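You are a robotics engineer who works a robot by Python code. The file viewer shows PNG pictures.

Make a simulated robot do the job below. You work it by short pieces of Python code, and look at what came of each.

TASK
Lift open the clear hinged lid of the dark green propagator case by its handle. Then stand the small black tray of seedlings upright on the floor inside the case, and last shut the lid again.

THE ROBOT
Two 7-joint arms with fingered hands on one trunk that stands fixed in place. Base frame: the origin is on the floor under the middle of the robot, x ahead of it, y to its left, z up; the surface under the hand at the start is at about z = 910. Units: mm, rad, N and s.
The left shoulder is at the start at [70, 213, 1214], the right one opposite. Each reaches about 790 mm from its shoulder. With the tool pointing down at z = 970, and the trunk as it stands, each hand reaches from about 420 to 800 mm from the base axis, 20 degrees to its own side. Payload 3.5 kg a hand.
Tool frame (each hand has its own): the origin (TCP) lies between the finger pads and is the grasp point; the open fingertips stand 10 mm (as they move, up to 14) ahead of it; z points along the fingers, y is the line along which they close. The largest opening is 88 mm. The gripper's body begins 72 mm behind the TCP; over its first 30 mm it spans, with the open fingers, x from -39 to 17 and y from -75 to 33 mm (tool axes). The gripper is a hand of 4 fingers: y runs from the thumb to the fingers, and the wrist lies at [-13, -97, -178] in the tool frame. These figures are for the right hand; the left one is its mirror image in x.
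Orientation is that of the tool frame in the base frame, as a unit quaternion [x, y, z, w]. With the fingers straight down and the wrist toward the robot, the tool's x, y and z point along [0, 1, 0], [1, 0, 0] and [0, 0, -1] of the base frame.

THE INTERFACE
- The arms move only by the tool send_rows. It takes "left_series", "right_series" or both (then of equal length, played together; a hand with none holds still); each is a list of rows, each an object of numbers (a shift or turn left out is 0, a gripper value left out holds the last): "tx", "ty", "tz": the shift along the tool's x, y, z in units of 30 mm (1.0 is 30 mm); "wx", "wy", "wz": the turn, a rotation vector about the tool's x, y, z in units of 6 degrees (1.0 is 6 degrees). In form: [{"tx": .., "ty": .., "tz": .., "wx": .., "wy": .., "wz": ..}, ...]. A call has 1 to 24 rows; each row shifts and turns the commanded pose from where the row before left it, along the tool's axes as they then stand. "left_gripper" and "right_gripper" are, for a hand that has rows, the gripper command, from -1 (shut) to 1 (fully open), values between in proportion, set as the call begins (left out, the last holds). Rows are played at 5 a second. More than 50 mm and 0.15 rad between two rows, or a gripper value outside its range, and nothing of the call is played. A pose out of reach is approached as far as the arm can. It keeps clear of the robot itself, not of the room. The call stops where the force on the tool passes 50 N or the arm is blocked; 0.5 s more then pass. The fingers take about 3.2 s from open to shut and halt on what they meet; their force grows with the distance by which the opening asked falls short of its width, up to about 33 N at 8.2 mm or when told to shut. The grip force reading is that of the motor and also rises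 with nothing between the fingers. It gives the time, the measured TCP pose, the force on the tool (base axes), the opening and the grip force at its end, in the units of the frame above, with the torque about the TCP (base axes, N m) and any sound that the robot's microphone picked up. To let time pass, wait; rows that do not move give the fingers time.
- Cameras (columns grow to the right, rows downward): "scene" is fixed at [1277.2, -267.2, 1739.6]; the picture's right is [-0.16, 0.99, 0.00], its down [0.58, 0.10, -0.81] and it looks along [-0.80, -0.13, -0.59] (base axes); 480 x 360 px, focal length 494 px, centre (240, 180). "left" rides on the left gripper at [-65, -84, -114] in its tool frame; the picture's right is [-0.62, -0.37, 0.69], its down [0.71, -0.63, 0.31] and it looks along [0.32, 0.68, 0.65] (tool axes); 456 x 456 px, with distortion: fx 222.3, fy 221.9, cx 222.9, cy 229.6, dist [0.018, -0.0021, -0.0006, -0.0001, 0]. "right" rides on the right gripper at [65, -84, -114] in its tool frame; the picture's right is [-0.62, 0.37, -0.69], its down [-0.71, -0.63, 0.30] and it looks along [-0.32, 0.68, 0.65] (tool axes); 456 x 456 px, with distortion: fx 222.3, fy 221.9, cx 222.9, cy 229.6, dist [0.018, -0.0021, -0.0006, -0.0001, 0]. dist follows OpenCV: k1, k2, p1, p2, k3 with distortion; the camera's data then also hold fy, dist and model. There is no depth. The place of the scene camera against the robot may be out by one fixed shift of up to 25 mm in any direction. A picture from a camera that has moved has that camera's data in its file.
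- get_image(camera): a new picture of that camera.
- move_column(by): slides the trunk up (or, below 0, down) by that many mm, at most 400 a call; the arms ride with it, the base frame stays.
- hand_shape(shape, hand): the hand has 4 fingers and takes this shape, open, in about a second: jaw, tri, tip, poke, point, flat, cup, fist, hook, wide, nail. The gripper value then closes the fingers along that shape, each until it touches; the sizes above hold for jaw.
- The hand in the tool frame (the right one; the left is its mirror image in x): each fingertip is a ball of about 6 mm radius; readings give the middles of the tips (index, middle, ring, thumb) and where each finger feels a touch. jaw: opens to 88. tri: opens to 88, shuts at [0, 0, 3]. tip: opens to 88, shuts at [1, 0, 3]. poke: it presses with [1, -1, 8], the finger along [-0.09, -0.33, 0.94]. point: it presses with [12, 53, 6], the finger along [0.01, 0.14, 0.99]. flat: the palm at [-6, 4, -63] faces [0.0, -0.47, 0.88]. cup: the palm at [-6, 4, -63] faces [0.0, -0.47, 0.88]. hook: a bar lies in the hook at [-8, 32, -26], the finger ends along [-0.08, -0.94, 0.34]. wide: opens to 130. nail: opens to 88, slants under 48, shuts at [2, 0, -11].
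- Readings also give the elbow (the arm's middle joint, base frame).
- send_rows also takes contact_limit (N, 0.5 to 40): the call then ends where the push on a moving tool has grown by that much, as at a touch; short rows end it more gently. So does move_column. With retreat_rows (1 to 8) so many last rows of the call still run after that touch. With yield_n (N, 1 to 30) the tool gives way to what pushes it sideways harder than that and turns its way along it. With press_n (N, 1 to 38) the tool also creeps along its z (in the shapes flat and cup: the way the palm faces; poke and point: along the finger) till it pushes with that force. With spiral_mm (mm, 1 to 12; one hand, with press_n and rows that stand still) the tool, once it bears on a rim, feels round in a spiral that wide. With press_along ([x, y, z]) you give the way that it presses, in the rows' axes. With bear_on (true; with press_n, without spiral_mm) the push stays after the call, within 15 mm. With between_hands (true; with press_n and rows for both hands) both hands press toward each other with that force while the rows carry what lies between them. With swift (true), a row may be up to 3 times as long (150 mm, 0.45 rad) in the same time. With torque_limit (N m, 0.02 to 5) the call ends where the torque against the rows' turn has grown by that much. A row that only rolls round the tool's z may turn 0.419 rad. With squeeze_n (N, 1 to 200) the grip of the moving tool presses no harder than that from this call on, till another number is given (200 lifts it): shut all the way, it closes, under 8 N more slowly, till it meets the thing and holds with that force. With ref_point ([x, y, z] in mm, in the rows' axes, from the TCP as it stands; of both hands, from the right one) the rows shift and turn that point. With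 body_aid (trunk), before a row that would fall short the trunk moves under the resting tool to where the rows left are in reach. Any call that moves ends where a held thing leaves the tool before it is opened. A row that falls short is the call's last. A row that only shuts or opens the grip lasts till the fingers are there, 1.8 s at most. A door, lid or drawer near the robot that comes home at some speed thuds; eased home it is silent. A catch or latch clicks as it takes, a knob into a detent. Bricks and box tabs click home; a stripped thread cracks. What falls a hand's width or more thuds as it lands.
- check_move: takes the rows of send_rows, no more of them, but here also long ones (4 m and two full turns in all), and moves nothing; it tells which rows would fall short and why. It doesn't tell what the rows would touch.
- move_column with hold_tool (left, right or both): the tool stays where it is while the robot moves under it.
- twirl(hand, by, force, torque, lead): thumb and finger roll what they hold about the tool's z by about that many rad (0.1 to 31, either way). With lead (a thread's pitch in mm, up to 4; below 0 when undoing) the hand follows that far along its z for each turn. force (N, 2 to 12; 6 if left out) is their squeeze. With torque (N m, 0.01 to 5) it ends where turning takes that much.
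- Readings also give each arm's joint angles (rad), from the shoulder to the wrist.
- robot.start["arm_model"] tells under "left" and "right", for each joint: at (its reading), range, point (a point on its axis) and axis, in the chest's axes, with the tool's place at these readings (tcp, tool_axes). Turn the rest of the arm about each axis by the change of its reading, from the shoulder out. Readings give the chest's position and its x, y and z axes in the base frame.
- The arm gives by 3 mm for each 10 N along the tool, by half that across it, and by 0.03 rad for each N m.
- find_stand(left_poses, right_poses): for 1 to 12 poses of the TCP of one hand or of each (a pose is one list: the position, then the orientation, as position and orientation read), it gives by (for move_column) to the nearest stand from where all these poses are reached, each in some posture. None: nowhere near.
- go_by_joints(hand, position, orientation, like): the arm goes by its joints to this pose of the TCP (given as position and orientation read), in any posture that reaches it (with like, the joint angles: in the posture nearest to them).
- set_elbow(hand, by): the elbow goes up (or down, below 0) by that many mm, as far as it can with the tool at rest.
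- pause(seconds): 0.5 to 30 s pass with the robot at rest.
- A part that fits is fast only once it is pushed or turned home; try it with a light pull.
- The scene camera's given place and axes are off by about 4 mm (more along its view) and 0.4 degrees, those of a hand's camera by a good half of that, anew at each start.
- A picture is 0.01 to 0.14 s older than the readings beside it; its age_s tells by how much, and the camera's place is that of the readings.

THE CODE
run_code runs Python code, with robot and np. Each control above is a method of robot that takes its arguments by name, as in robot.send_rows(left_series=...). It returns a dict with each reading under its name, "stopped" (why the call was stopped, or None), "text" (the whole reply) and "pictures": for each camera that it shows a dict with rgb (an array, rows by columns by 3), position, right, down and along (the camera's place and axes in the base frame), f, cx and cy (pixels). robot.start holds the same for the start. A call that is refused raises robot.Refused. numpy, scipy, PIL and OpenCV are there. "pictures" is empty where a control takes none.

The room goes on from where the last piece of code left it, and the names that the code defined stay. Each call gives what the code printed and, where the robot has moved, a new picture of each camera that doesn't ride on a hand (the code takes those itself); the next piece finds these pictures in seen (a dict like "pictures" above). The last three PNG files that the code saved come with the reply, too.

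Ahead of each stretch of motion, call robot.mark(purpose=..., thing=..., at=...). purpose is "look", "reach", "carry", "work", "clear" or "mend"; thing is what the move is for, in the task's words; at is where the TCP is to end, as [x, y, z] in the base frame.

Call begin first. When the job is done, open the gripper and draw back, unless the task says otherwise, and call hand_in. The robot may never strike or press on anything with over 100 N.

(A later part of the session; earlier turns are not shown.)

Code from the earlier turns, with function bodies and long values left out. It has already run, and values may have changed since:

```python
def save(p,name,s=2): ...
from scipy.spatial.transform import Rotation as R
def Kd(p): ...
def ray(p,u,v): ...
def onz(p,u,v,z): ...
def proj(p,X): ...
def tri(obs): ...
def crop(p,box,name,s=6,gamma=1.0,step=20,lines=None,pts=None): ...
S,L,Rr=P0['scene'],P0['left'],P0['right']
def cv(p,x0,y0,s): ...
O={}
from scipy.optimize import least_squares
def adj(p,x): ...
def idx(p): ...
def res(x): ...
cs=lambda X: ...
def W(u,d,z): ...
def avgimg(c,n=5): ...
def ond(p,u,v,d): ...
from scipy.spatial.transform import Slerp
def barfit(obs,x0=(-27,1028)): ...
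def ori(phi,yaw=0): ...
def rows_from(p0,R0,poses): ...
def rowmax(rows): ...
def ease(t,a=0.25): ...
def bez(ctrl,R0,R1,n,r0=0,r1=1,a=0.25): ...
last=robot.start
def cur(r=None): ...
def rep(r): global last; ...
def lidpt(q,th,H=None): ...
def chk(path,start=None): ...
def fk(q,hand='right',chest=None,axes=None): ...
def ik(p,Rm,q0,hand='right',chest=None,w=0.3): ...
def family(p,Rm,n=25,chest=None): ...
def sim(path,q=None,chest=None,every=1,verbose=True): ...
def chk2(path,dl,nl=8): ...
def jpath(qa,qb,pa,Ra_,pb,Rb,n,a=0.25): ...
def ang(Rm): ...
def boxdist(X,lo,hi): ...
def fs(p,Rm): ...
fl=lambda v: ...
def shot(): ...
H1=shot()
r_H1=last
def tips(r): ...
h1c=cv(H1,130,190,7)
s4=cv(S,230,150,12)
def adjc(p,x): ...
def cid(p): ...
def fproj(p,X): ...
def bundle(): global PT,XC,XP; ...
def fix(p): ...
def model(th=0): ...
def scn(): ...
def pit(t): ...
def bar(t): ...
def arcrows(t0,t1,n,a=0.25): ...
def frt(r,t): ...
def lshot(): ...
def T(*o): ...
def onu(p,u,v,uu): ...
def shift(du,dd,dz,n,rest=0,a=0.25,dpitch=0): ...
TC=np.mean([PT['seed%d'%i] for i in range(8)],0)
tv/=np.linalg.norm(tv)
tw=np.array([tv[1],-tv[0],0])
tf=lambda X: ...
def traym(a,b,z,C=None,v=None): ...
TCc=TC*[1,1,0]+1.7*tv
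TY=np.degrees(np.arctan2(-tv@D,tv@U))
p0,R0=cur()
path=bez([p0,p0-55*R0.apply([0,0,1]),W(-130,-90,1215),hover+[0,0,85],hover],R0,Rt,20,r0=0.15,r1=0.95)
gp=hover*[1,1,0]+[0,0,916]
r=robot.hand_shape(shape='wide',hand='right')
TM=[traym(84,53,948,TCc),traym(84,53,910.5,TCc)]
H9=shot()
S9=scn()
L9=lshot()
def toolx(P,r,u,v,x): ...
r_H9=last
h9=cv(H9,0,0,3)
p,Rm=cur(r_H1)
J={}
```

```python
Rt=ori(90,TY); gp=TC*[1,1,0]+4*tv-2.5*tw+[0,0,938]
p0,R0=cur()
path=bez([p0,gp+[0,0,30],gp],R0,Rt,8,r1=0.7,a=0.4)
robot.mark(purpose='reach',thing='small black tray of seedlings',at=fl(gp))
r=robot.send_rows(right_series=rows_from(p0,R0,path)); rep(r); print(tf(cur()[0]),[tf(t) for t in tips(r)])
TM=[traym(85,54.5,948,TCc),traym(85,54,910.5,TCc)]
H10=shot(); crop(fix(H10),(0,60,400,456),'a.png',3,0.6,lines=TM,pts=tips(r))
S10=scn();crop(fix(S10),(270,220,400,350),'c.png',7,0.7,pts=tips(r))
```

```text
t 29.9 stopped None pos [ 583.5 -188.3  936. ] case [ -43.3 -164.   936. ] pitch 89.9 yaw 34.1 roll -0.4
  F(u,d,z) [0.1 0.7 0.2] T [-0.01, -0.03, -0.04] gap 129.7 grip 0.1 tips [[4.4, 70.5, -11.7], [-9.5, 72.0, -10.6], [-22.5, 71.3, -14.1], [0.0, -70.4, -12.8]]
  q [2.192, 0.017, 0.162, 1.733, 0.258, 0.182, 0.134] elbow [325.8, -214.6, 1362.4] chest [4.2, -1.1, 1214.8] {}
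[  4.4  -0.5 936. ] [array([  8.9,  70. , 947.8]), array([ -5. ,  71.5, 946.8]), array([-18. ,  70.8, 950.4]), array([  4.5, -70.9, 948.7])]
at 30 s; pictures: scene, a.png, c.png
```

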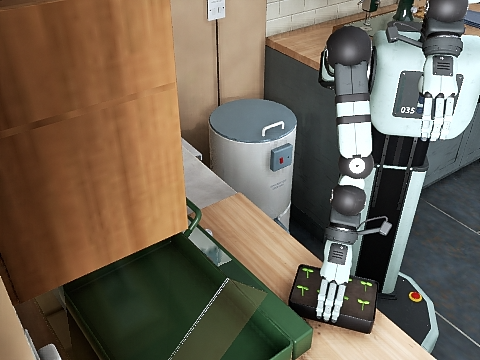

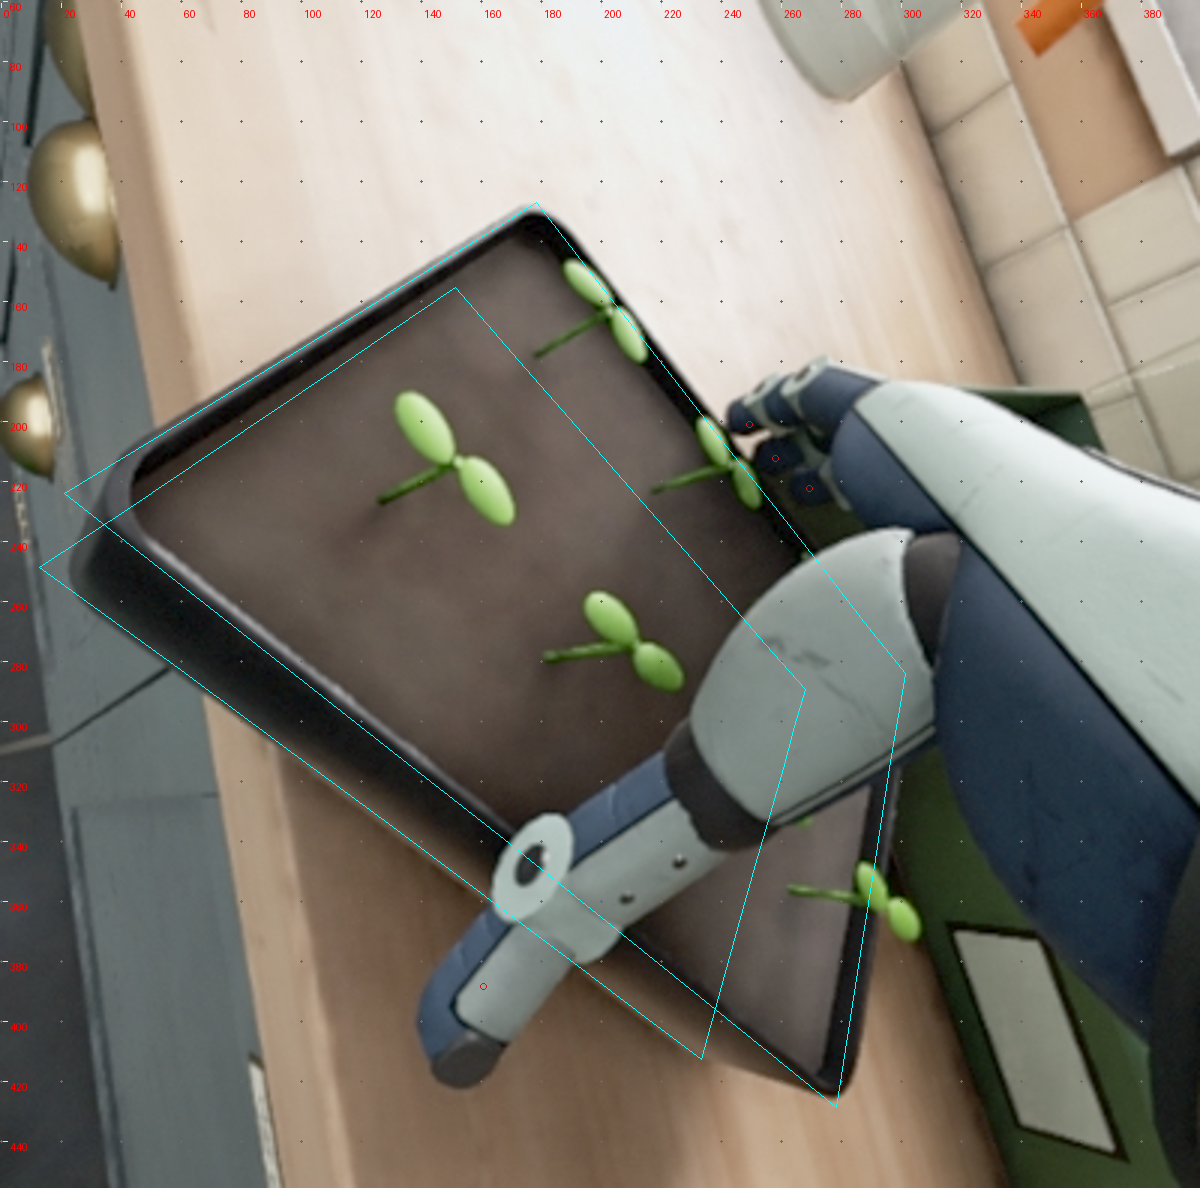

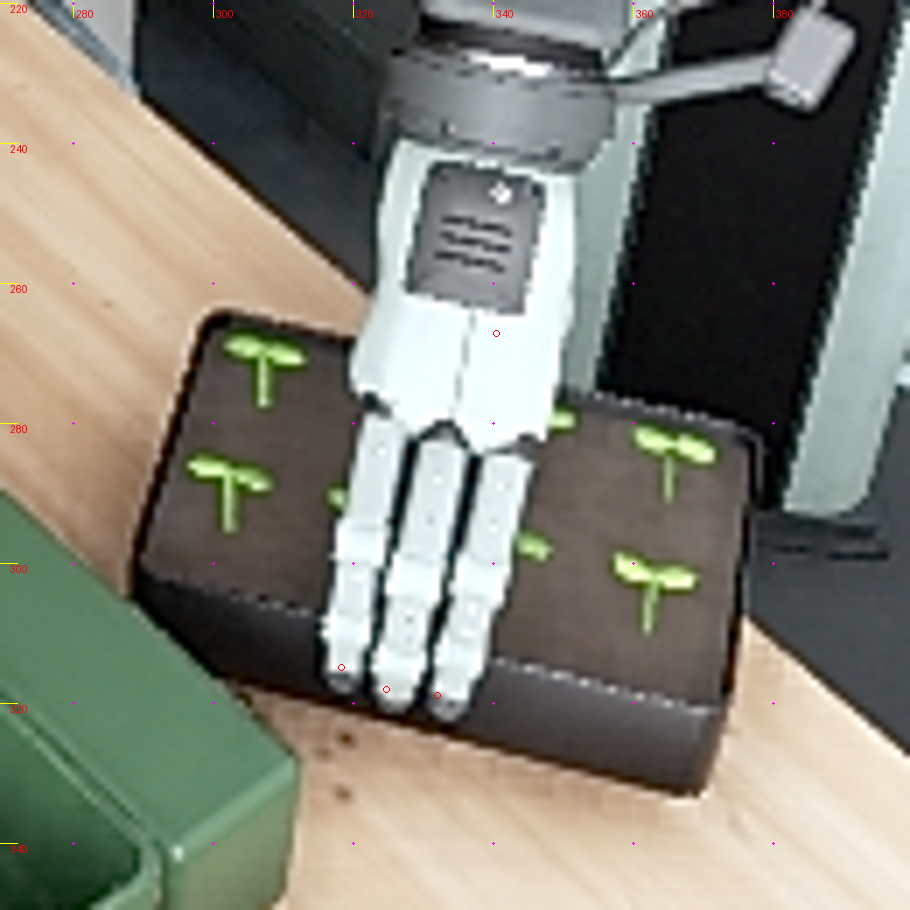

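```python
h10=cv(fix(H10),0,60,3); h9f=cv(fix(H9),0,0,3)
for a,b,k in (((293,765),(456,462),'seed3'),((440,884),(636,646),'seed2'),((440,627),(610,311),'seed7'),((546,733),(730,468),'seed6')):
    print(tf(tri([h9f(*a),h10(*b),(fix(S),*O[k][0][1:])])[0]))
p0,R0=cur()
r=robot.send_rows(right_series=rows_from(p0,R0,[(p0-2*tw+[0,0,1],R0)])+[{'tx':0.0}]*6,right_gripper=-1,squeeze_n=18); rep(r); print(r.get('right_mean force'),tf(cur()[0]),[tf(t) for t in tips(r)])
H11=shot(); crop(fix(H11),(0,60,400,456),'a.png',3,0.6,lines=TM,pts=tips(r))
S11=scn();crop(fix(S11),(270,220,400,350),'c.png',7,0.7,pts=tips(r))
```

```text
[ 60.1 -25.4 966.1]
[ 19.6 -25.3 966.8]
[ 60.   25.4 967. ]
[ 19.6  25.2 966.8]
t 31.7 stopped None pos [ 581.  -187.1  939.1] case [ -44.1 -166.6  939.1] pitch 89.7 yaw 34.1 roll -0.4
  F(u,d,z) [-0.5  1.   2.9] T [-0.01, 0.0, 0.05] gap 109.2 grip 17.8 tips [[5.0, 61.8, -5.7], [-8.8, 59.0, -2.8], [-23.6, 59.7, -5.5], [-0.2, -61.3, -5.4]]
  q [2.201, 0.019, 0.164, 1.745, 0.258, 0.185, 0.136] elbow [323.8, -212.2, 1365.8] chest [3.9, -1.2, 1214.8] {'right_touch': [[6.0, 55.7, -10.5], [-8.7, 56.3, -2.3], [-22.9, 56.0, -8.4], [0.8, -54.5, -12.1]]}
[1.09, -0.42, 1.1] [  5.2  -3.1 939.1] [array([ 10.3,  58.6, 945.1]), array([ -3.5,  55.9, 942.2]), array([-18.3,  56.6, 945. ]), array([  5. , -64.5, 944.2])]
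at 32 s; pictures: scene, a.png, c.png
```

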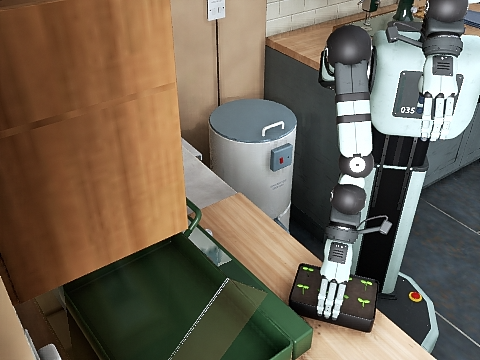

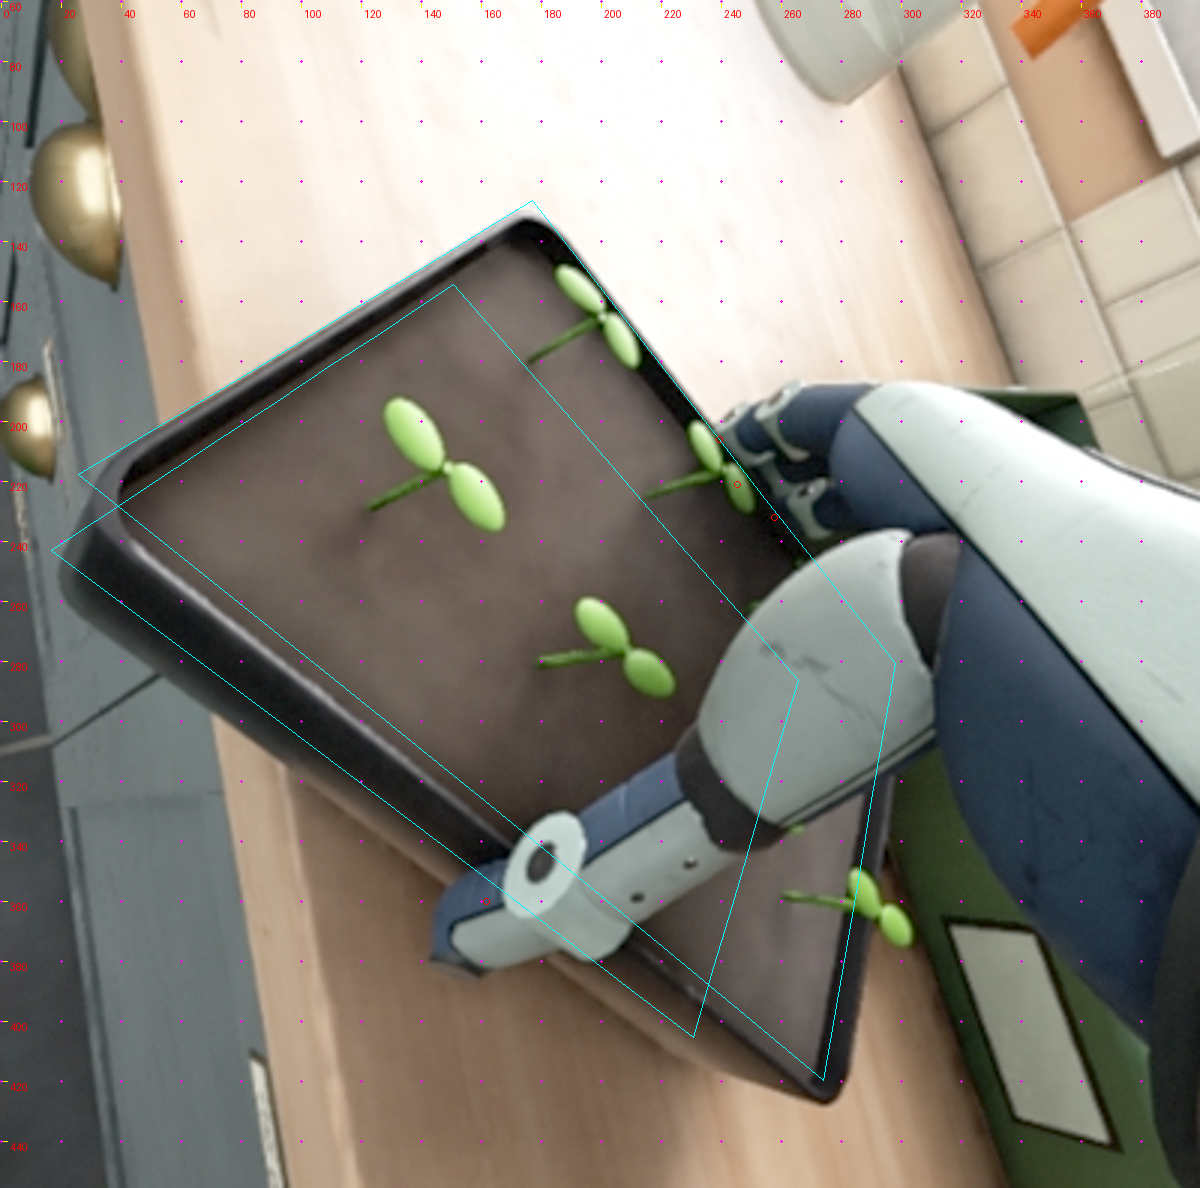

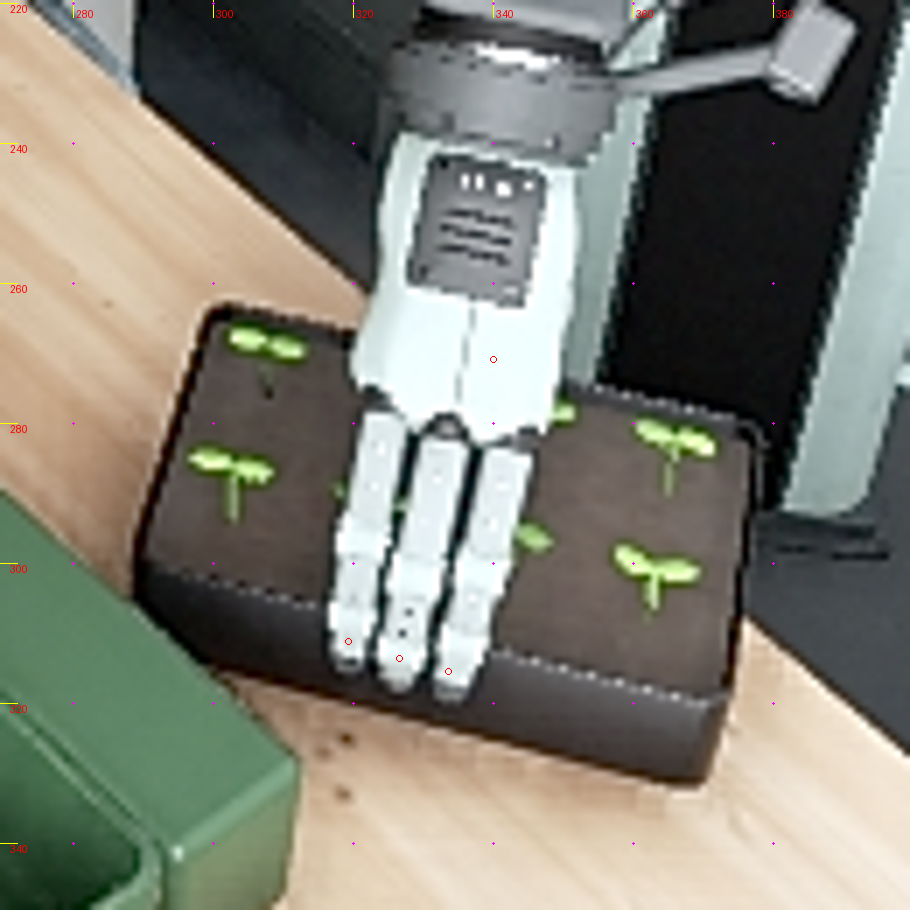

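```python
robot.mark(purpose='carry',thing='small black tray of seedlings',at=fl(W(-205,90,944)))
r=robot.send_rows(right_series=shift(0,0,22,5,a=0.4)); rep(r); print(tf(cur()[0]))
H12=shot(); crop(fix(H12),(0,60,400,456),'a.png',3,0.6)
S12=scn();crop(fix(S12),(270,220,400,350),'c.png',7,0.7,pts=tips(r))
```

```text
t 33.0 stopped None pos [ 582.1 -187.6  958.5] case [ -43.7 -165.5  958.5] pitch 89.8 yaw 34.1 roll -0.3
  F(u,d,z) [-0.7 -0.7 -4. ] T [-0.02, 0.02, 0.03] gap 106.7 grip 17.2 tips [[5.1, 60.1, -3.8], [-8.7, 58.3, -1.1], [-22.8, 59.3, -5.3], [0.1, -61.5, -4.1]]
  q [2.262, 0.023, 0.168, 1.766, 0.264, 0.147, 0.133] elbow [316.7, -217.9, 1380.2] chest [4.0, -1.2, 1214.6] {'right_touch': [[6.1, 55.2, -10.7], [-9.4, 55.7, -1.0], [-22.4, 54.9, -7.4], [-0.3, -54.9, -10.6]]}
[  4.9  -2.  958.5]
at 33 s; pictures: scene, a.png, c.png
```

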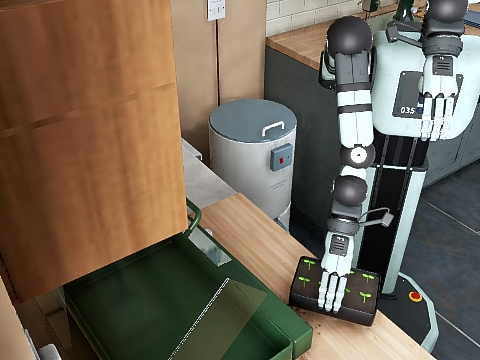

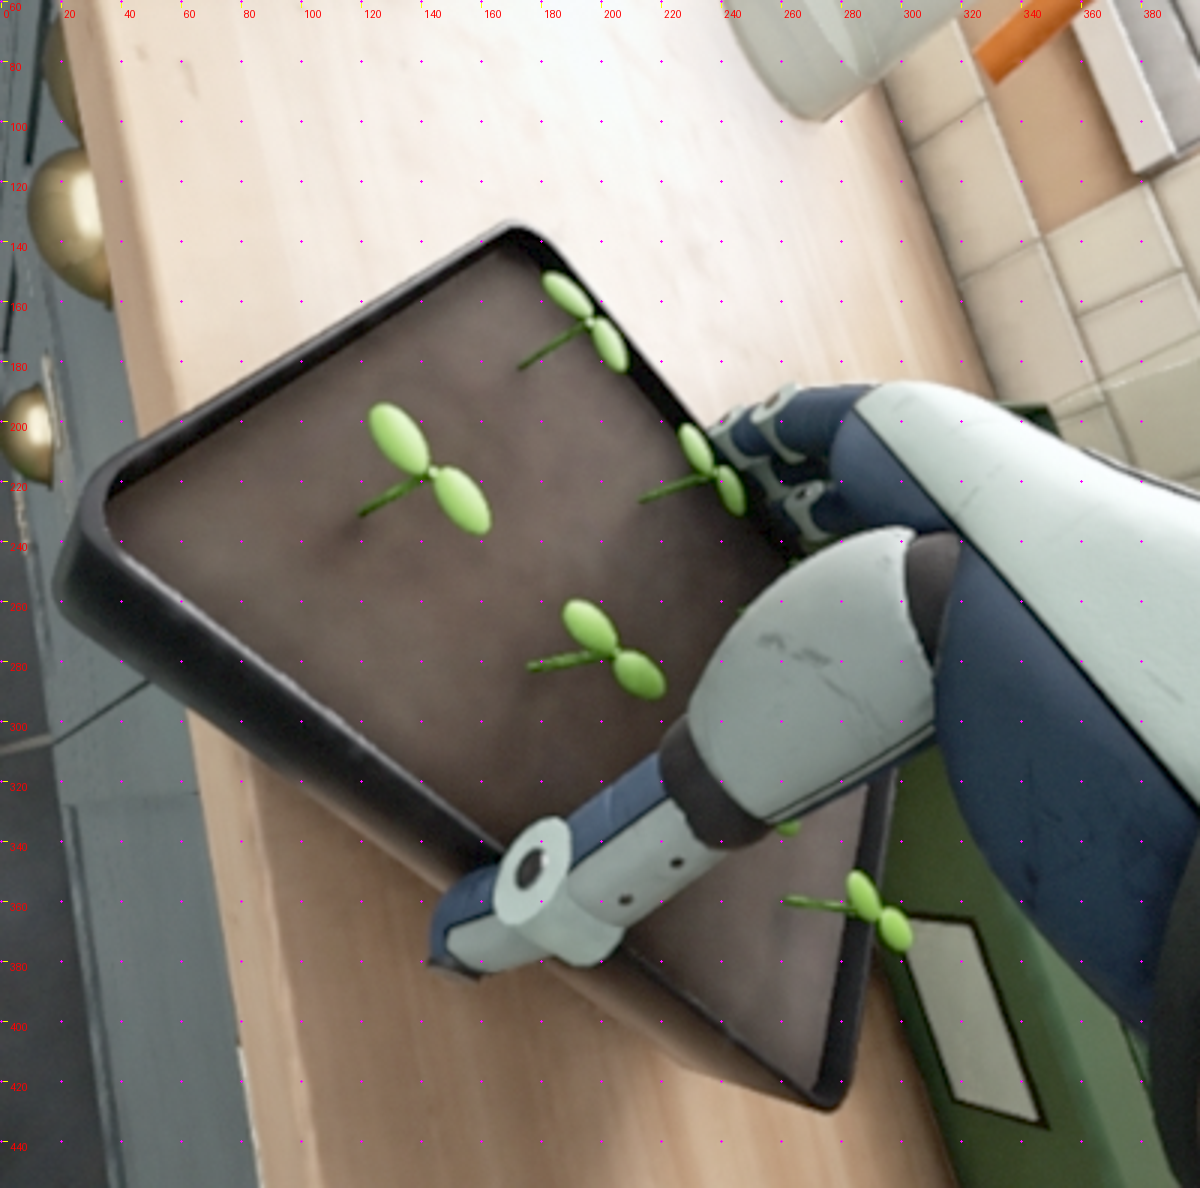

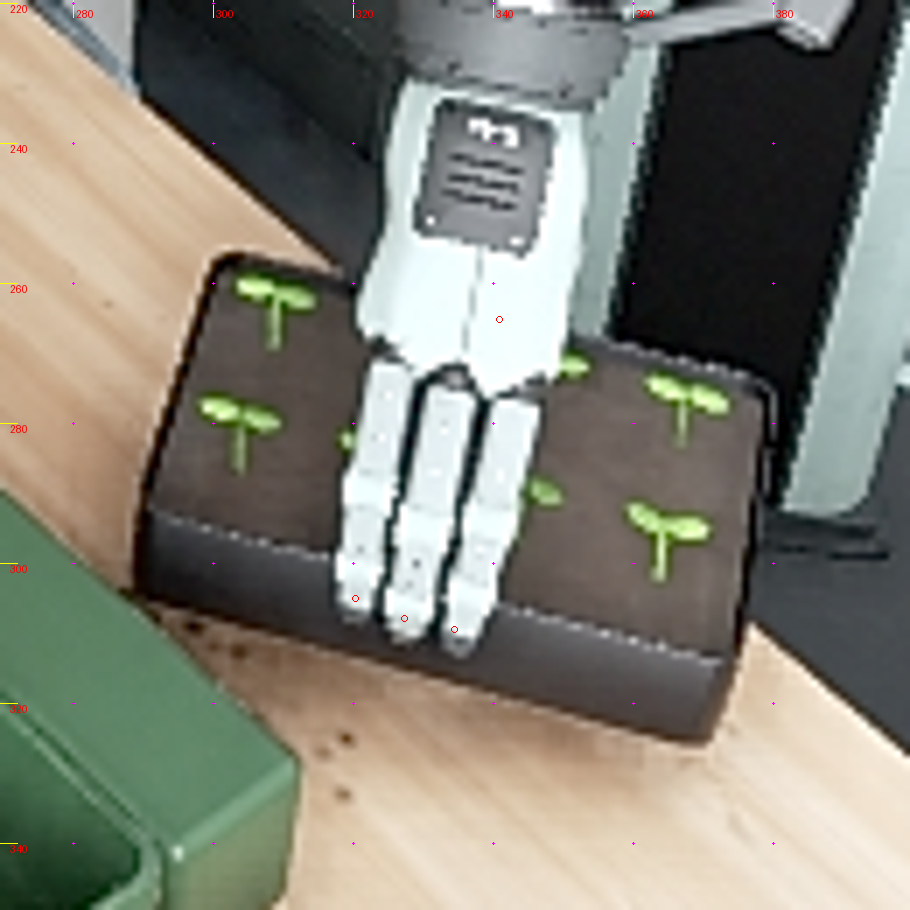

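```python
SEED=np.array([[60,-25.3,966.6],[19.8,-25.3,966.6],[60,25.3,966.6],[19.8,25.3,966.6],[-60,-25.3,966.6]])
def traypose(P,r,tops,bots,f):
    p,Rm=cur(r); Pf=fix(P)
    M=np.concatenate([SEED,SEED*[1,1,0]+[0,0,942]])-[0,0,948]; uv=[f(*q)[1:] for q in tops+bots]
    B=np.diag([1,1,-1.])
    def res(x):
        X=R.from_rotvec(x[3:]).apply(M@B)+x[:3]; return np.concatenate([fproj(Pf,p+Rm.apply(a))-b for a,b in zip(X,uv)])
    s=least_squares(res,np.zeros(6)); print('rim centre in tool',s.x[:3].round(1),'rot deg',np.degrees(s.x[3:]).round(1),'rms %.2f'%s.fun.std()); return s.x
f10=cv(None,0,60,3)
r_H12=last
xa=traypose(H12,last,[(447,467),(628,651),(602,316),(722,472),(879,912)],[(369,509),(539,663),(527,362),(646,497),(782,896)],f10)
xb=traypose(H12,last,[(433,471),(616,653),(590,322),(714,475),(879,916)],[(358,515),(528,667),(518,369),(639,501),(783,901)],f10)
p0,R0=cur()
pm=W(-165,-112,1009); Rm_=ori(89,3)
path=bez([p0,p0+[0,0,40],W(-120,-155,1009),pm],R0,Rm_,14,r0=0.1)
c=chk(path+[(W(-205,70,1009),ori(88)),(W(-205,92,975),ori(90)),(W(-205,92,940),ori(90))]); print(c)
def corners(p,Rm,x): return np.array([cs(p+Rm.apply(R.from_rotvec(x[3:]).apply([i*86,j*55,38])+x[:3])) for i in(1,-1) for j in(1,-1)])
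print([(corners(p,Rm,xb)[:,1].max(),corners(p,Rm,xb)[:,2].min()) for p,Rm in path[:8]])
r=robot.send_rows(right_series=rows_from(p0,R0,path)); rep(r)
H13=shot(); crop(fix(H13),(0,60,400,456),'a.png',3,0.6)
S13=scn();crop(fix(S13),(160,130,360,350),'c.png',5,0.7)
```

```text
rim centre in tool [ -3.6  -0.9 -12.8] rot deg [ 0.4  0.8 -0.1] rms 1.19
rim centre in tool [ -3.2  -1.9 -11.8] rot deg [ 0.7 -0.6  0.1] rms 1.29
every row is in reach
[(np.float64(-71.6), np.float64(932.0)), (np.float64(-71.7), np.float64(936.7)), (np.float64(-72.2), np.float64(943.8)), (np.float64(-72.9), np.float64(952.3)), (np.float64(-73.8), np.float64(959.8)), (np.float64(-74.1), np.float64(966.1)), (np.float64(-73.7), np.float64(971.1)), (np.float64(-72.4), np.float64(975.0))]
t 36.1 stopped None pos [ 537.9 -314.6 1008.1] case [-167.4 -112.8 1008.1] pitch 89.3 yaw 3.1 roll -0.3
  F(u,d,z) [ 1.   0.8 -4.2] T [-0.01, -0.01, 0.03] gap 107.7 grip 17.8 tips [[4.7, 59.8, -4.3], [-8.7, 58.3, -1.1], [-23.3, 58.0, -3.9], [1.9, -60.8, -4.0]]
  q [2.443, 0.145, 0.073, 1.911, 0.517, 0.056, 0.469] elbow [278.2, -256.0, 1421.3] chest [3.8, -1.7, 1214.7] {'right_touch': [[6.6, 55.7, -11.1], [-8.5, 55.6, -1.5], [-24.2, 55.5, -8.6], [1.5, -54.6, -10.9]]}
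at 36 s; pictures: scene, a.png, c.png
```

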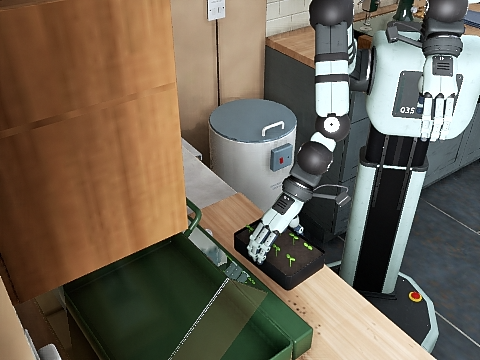

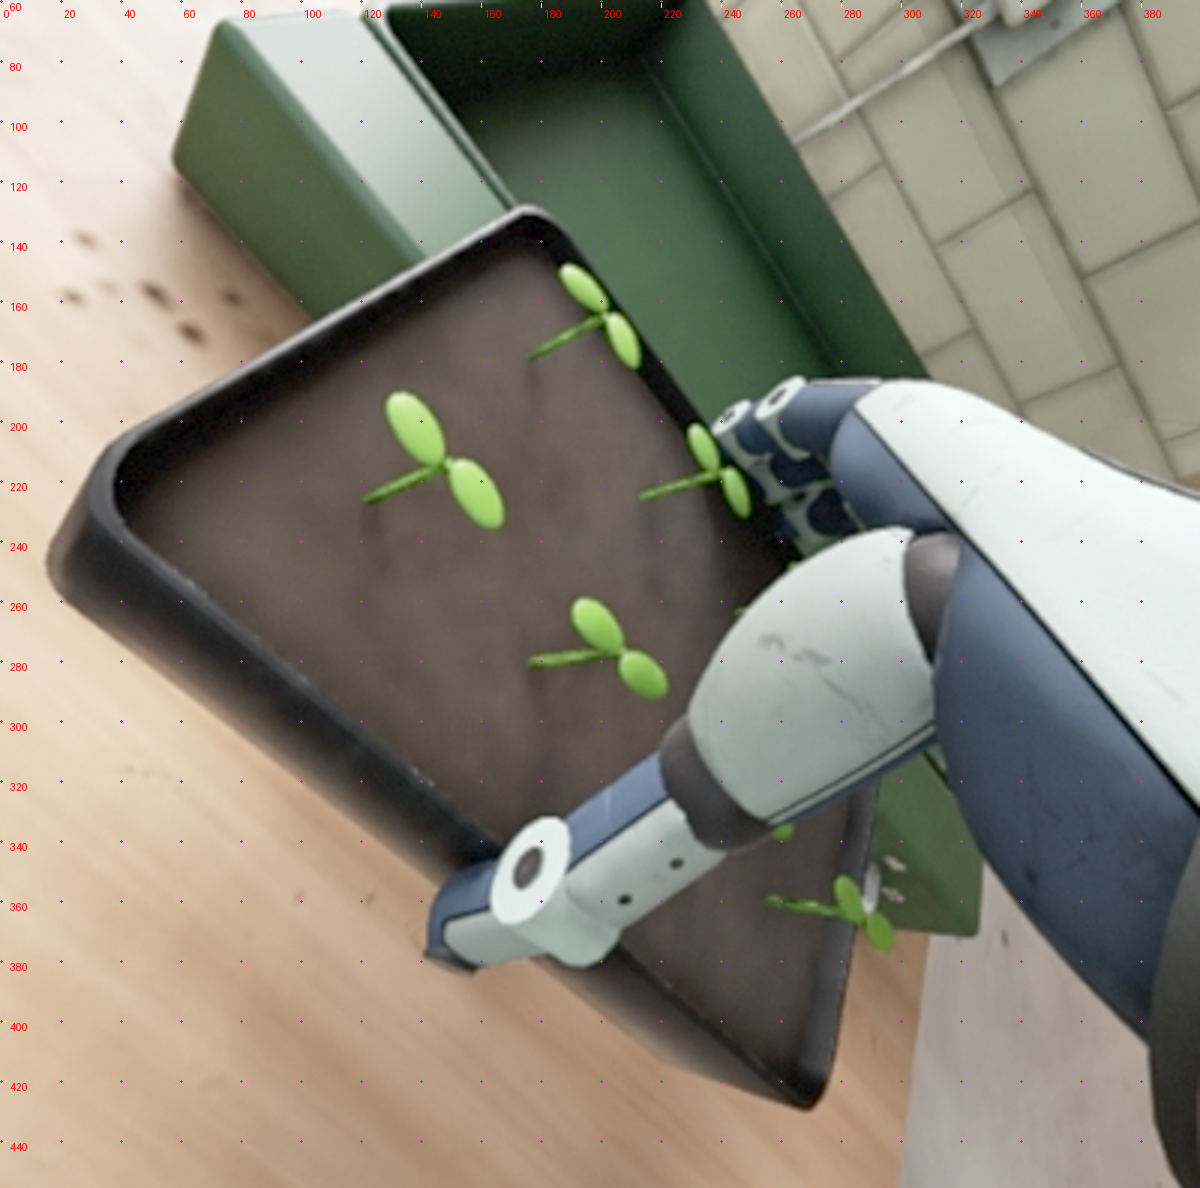

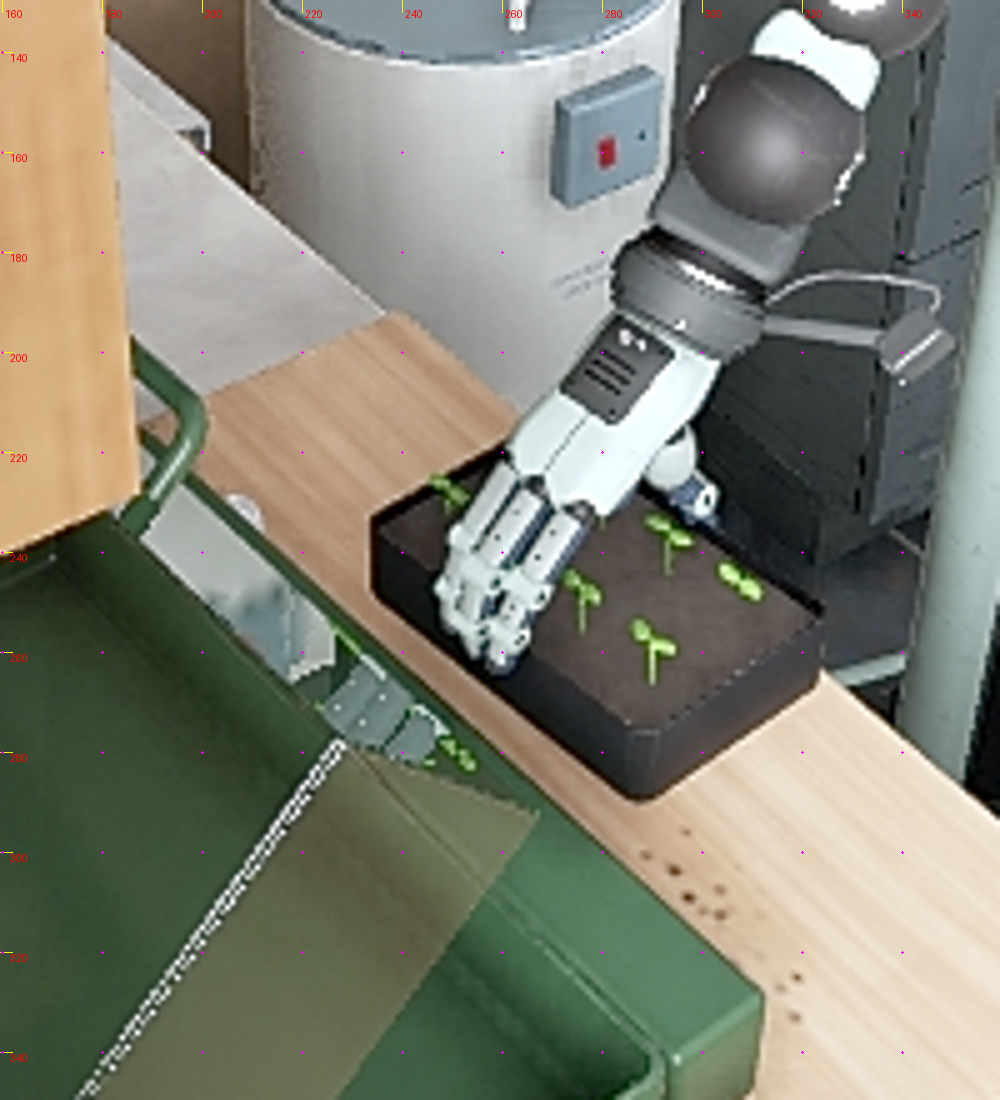

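```python
xc=traypose(H13,last,[(445,463),(623,652),(606,313),(720,472),(865,914)],[(364,501),(528,662),(528,357),(640,497),(766,900)],f10)
p0,R0=cur(); print(corners(p0,R0,xc))
def polypath(pts,Rs,n,a=0.25,smooth=12):
    pts=np.array(pts,float); s=np.r_[0,np.cumsum(np.linalg.norm(np.diff(pts,axis=0),axis=1))]; sl=Slerp(s,R.concatenate(Rs)); out=[]
    for i in range(1,n+1):
        t=float(ease(i/n,a))*s[-1]; w=min(smooth,t,s[-1]-t); ts=np.linspace(t-w,t+w,11)
        out.append((np.array([np.interp(ts,s,pts[:,k]).mean() for k in range(3)]),sl(min(t,s[-1]))))
    return out
Rfix=R.from_rotvec([0,-xc[4],0])
way=[p0,W(-190,-70,1010),W(-203,0,1010),W(-205,62,1007),W(-205,86,982),W(-205,92,958)]
path=polypath(way,[R0,ori(88.5,1)*Rfix,ori(88)*Rfix,ori(88)*Rfix,ori(88.5)*Rfix,ori(89.5)*Rfix],18)
E=lidpt((0,970),41); ax=np.array([0,.604,.797])
for p,Rm in path:
    e=Rm.inv().apply(W(cs(p)[0]-13,*E)-p)-[-13,-97,-178]; c=corners(p,Rm,xc)
    print(cs(p),'tray near d %.0f low %.0f'%(c[:,1].min(),c[:,2].min()),'thumb',cs(p+Rm.apply([0,-70,4]))[1:],'lid edge along %.0f perp %.0f'%(e@ax,np.linalg.norm(e-(e@ax)*ax)))
print(chk(path+[(W(-205,92,935),ori(90))]))
def ring(al,rad):
    c=np.array([-13,-97,-178])+al*ax; b=np.cross(ax,[1,0,0]); return [p0+R0.apply(c+rad*(np.cos(t)*np.array([1,0,0])+np.sin(t)*b)) for t in np.linspace(0,2*np.pi,20)]
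crop(fix(S13),(200,130,360,330),'c.png',5,0.7,lines=[ring(0,35),ring(45,35),ring(75,35)]+model(41))
```

```text
rim centre in tool [ -4.4  -1.6 -12.5] rot deg [0.2 2.6 0.5] rms 1.09
[[ -81.9  -63.   986.6]
 [ -86.9 -172.9  985.6]
 [-253.6  -55.2  979.7]
 [-258.6 -165.1  978.7]]
[-168.3 -111.1 1008.2] tray near d -171 low 979 thumb [-180.9 1003.3] lid edge along 199 perp 196
[-171.1 -105.8 1008.4] tray near d -165 low 980 thumb [-175.7 1003.4] lid edge along 196 perp 191
[-175.7  -97.  1008.8] tray near d -156 low 980 thumb [-166.9 1003.6] lid edge along 192 perp 184
[-182.2  -84.8 1009.3] tray near d -143 low 982 thumb [-154.6 1003.9] lid edge along 186 perp 174
[-189.3  -69.  1009.9] tray near d -126 low 983 thumb [-138.9 1004.1] lid edge along 178 perp 162
[-193.4  -51.8 1010. ] tray near d -108 low 983 thumb [-121.6 1004. ] lid edge along 167 perp 148
[-196.6  -34.2 1010. ] tray near d -90 low 983 thumb [-104.1 1003.9] lid edge along 157 perp 135
[-199.9  -16.7 1010. ] tray near d -73 low 983 thumb [ -86.5 1003.7] lid edge along 146 perp 121
[-202.6    1.  1009.8] tray near d -56 low 983 thumb [ -68.9 1003.4] lid edge along 135 perp 108
[-203.6   18.8 1009.1] tray near d -38 low 982 thumb [ -51.1 1002.7] lid edge along 123 perp 95
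[-204.2   36.6 1008.2] tray near d -20 low 981 thumb [ -33.2 1001.8] lid edge along 111 perp 82
[-204.7   54.2 1007. ] tray near d -2 low 980 thumb [ -15.6 1000.5] lid edge along 99 perp 69
[-205.    69.1  999.5] tray near d 12 low 973 thumb [ -0.8 993.2] lid edge along 84 perp 62
[-205.    80.8  986.9] tray near d 24 low 960 thumb [ 11.  980.9] lid edge along 66 perp 60
[-205.    87.3  975.1] tray near d 30 low 949 thumb [ 17.4 969.7] lid edge along 52 perp 61
[-205.    90.1  965.7] tray near d 33 low 940 thumb [ 20.1 960.7] lid edge along 43 perp 64
[-205.    91.5  959.9] tray near d 34 low 934 thumb [ 21.6 955.2] lid edge along 37 perp 66
[-205.   92.  958.] tray near d 35 low 932 thumb [ 22.  953.4] lid edge along 35 perp 66
every row is in reach
at 36 s; pictures: scene, c.png
```

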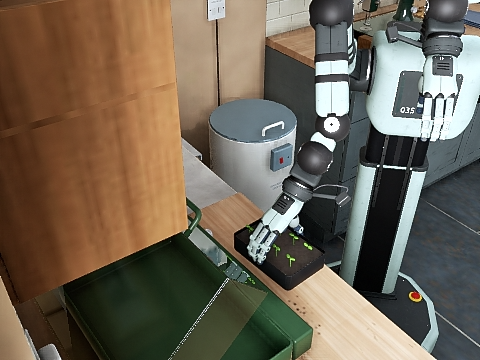

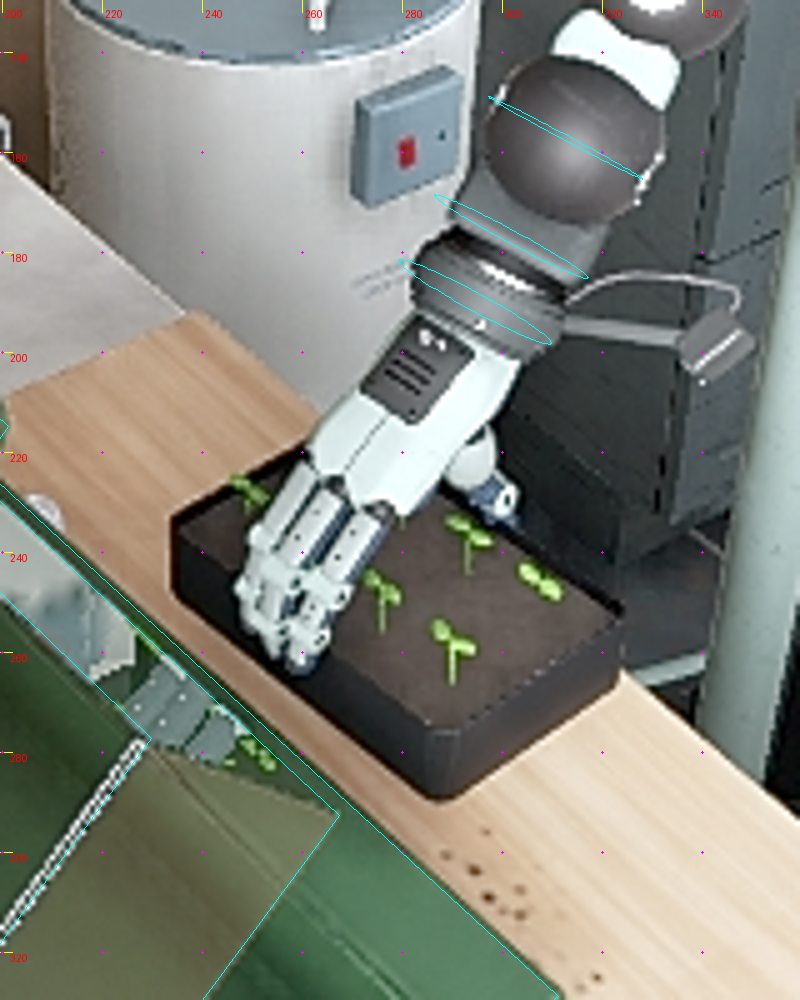

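```python
way=[p0,W(-188,-80,1016),W(-203,0,1016),W(-205,66,1013),W(-205,90,984),W(-205,96,960)]
path=polypath(way,[R0,ori(88.5,1)*Rfix,ori(88)*Rfix,ori(88)*Rfix,ori(88.5)*Rfix,ori(89.5)*Rfix],18)
c=chk(path+[(W(-205,96,935),ori(89.5)*Rfix)]); print(c)
if 'short' not in c:
    robot.mark(purpose='carry',thing='small black tray of seedlings',at=fl(W(-205,96,941)))
    r=robot.send_rows(right_series=rows_from(p0,R0,path)); rep(r)
    H14=shot(); crop(fix(H14),(0,60,400,456),'a.png',3,0.6)
    S14=scn();crop(fix(S14),(100,150,320,360),'c.png',5,0.55,lines=model(41))
```

```text
every row is in reach
t 40.9 stopped None pos [ 667.7 -482.1  961.5] case [-204.2   95.9  961.5] pitch 89.5 yaw -0.1 roll -2.2
  F(u,d,z) [ 0.   0.6 -4.1] T [0.0, -0.04, 0.01] gap 105.1 grip 17.6 tips [[5.0, 59.2, -3.7], [-9.1, 57.3, -0.2], [-23.3, 58.0, -3.9], [0.1, -60.3, -4.3]]
  q [1.869, 0.33, -0.08, 0.831, 0.309, -0.391, 0.169] elbow [345.1, -310.0, 1269.6] chest [4.6, -3.1, 1212.7] {'right_touch': [[6.4, 55.2, -8.8], [-8.9, 54.7, -0.4], [-22.5, 53.8, -6.9], [-0.3, -55.3, -11.1]]}
at 41 s; pictures: scene, a.png, c.png
```

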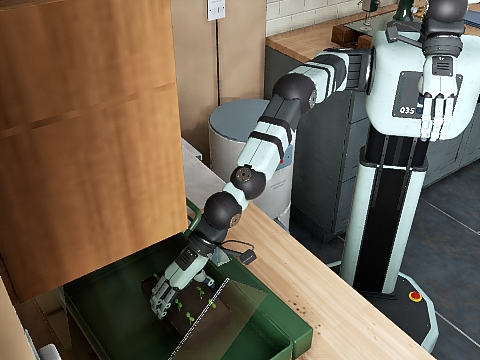

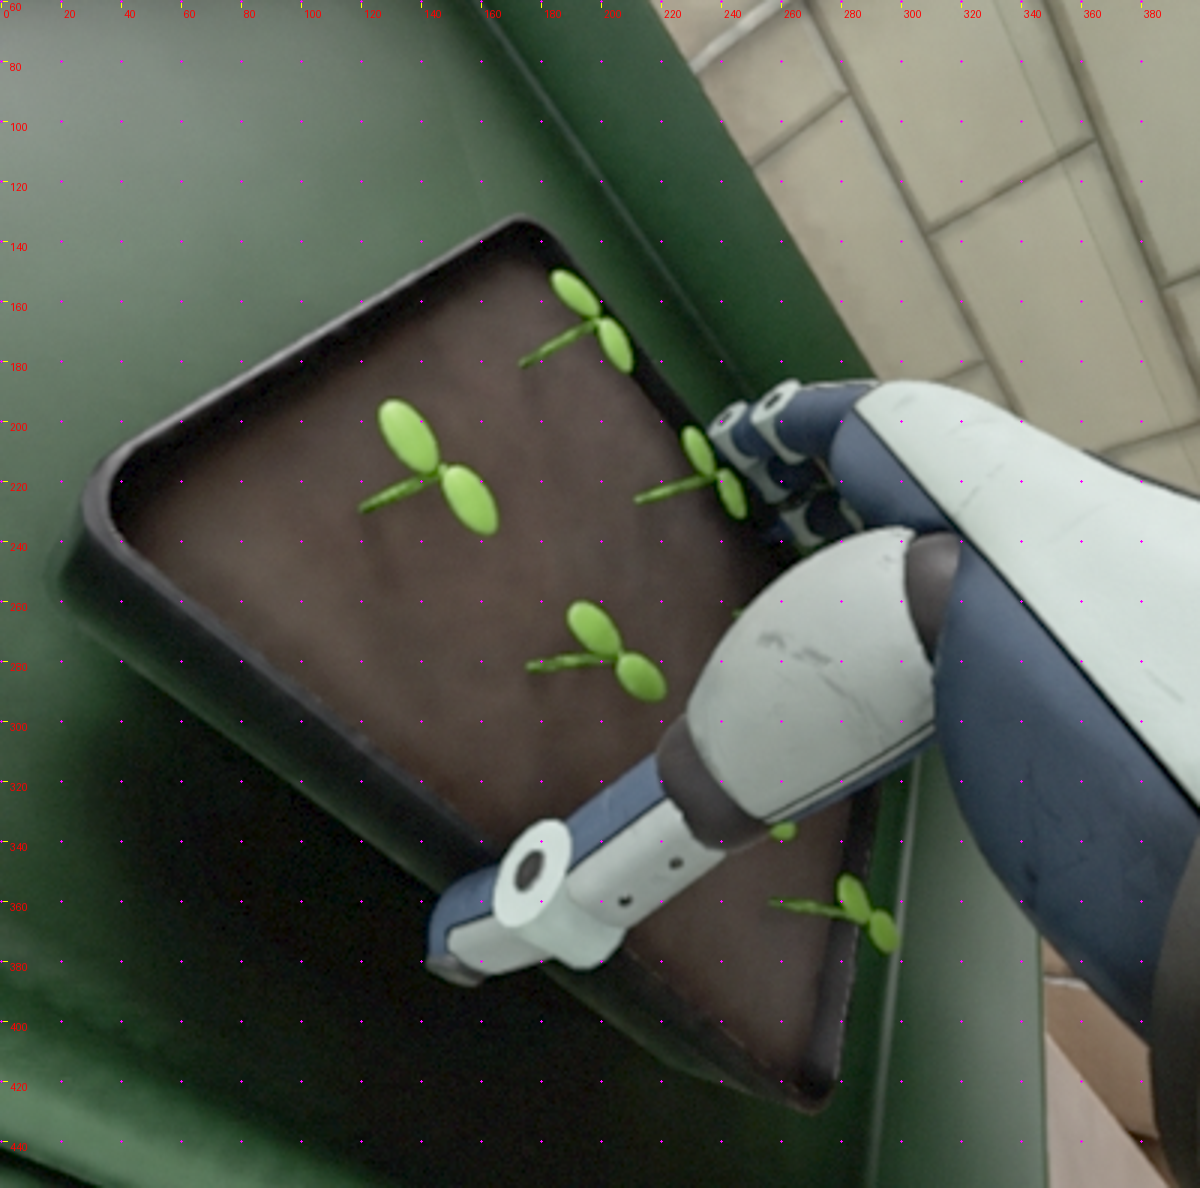

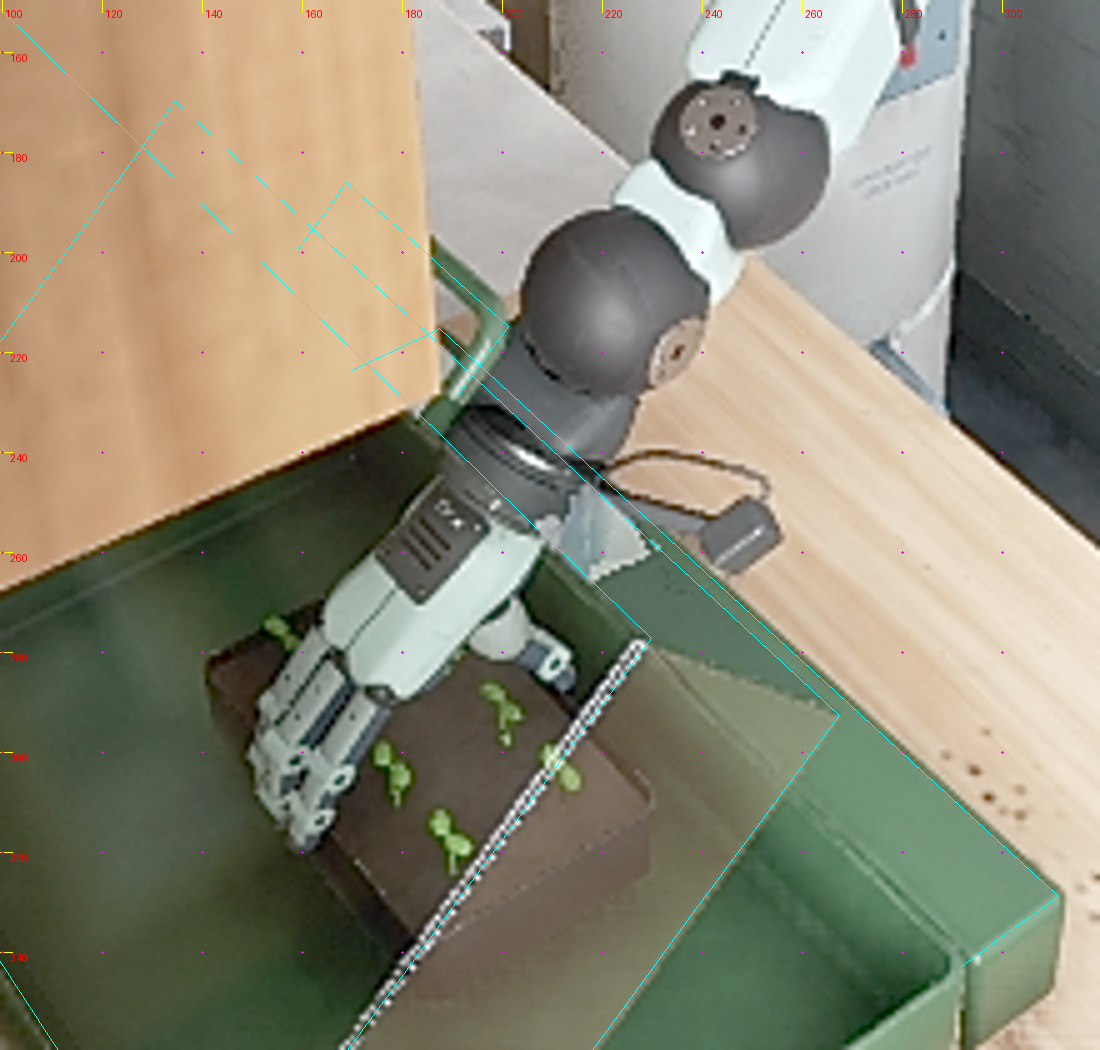

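```python
p0,R0=cur()
dz=np.cumsum([4,5,4,3,2,1.5,1.5,1.5,1.5,1.5,1.5,1.5])
r=robot.send_rows(right_series=rows_from(p0,R0,[(p0-[0,0,d],R0) for d in dz]),contact_limit=3.5); rep(r)
H15=shot(); crop(fix(H15),(0,60,400,456),'a.png',2,0.5)
```

```text
t 42.9 stopped stopped in row 7 (right hand): the force on the tool changed by as much as was asked; the commanded pose now lies on the row's line, as far along as the tool got pos [ 668.5 -482.2  944.3] case [-203.7   96.5  944.3] pitch 89.4 yaw -0.1 roll -2.3
  F(u,d,z) [ 0.2  0.6 -2.8] T [-0.04, -0.06, 0.0] gap 105.5 grip 18.1 tips [[5.0, 59.2, -3.7], [-9.1, 57.3, -0.2], [-22.9, 57.8, -3.2], [0.1, -60.3, -4.3]]
  q [1.819, 0.332, -0.072, 0.794, 0.3, -0.379, 0.18] elbow [349.1, -312.7, 1256.4] chest [4.4, -3.0, 1212.7] {'right_touch': [[6.1, 55.0, -10.0], [-9.0, 53.9, -0.5], [-23.5, 53.7, -6.6], [0.4, -55.7, -10.7]]}
at 43 s; pictures: scene, a.png
```

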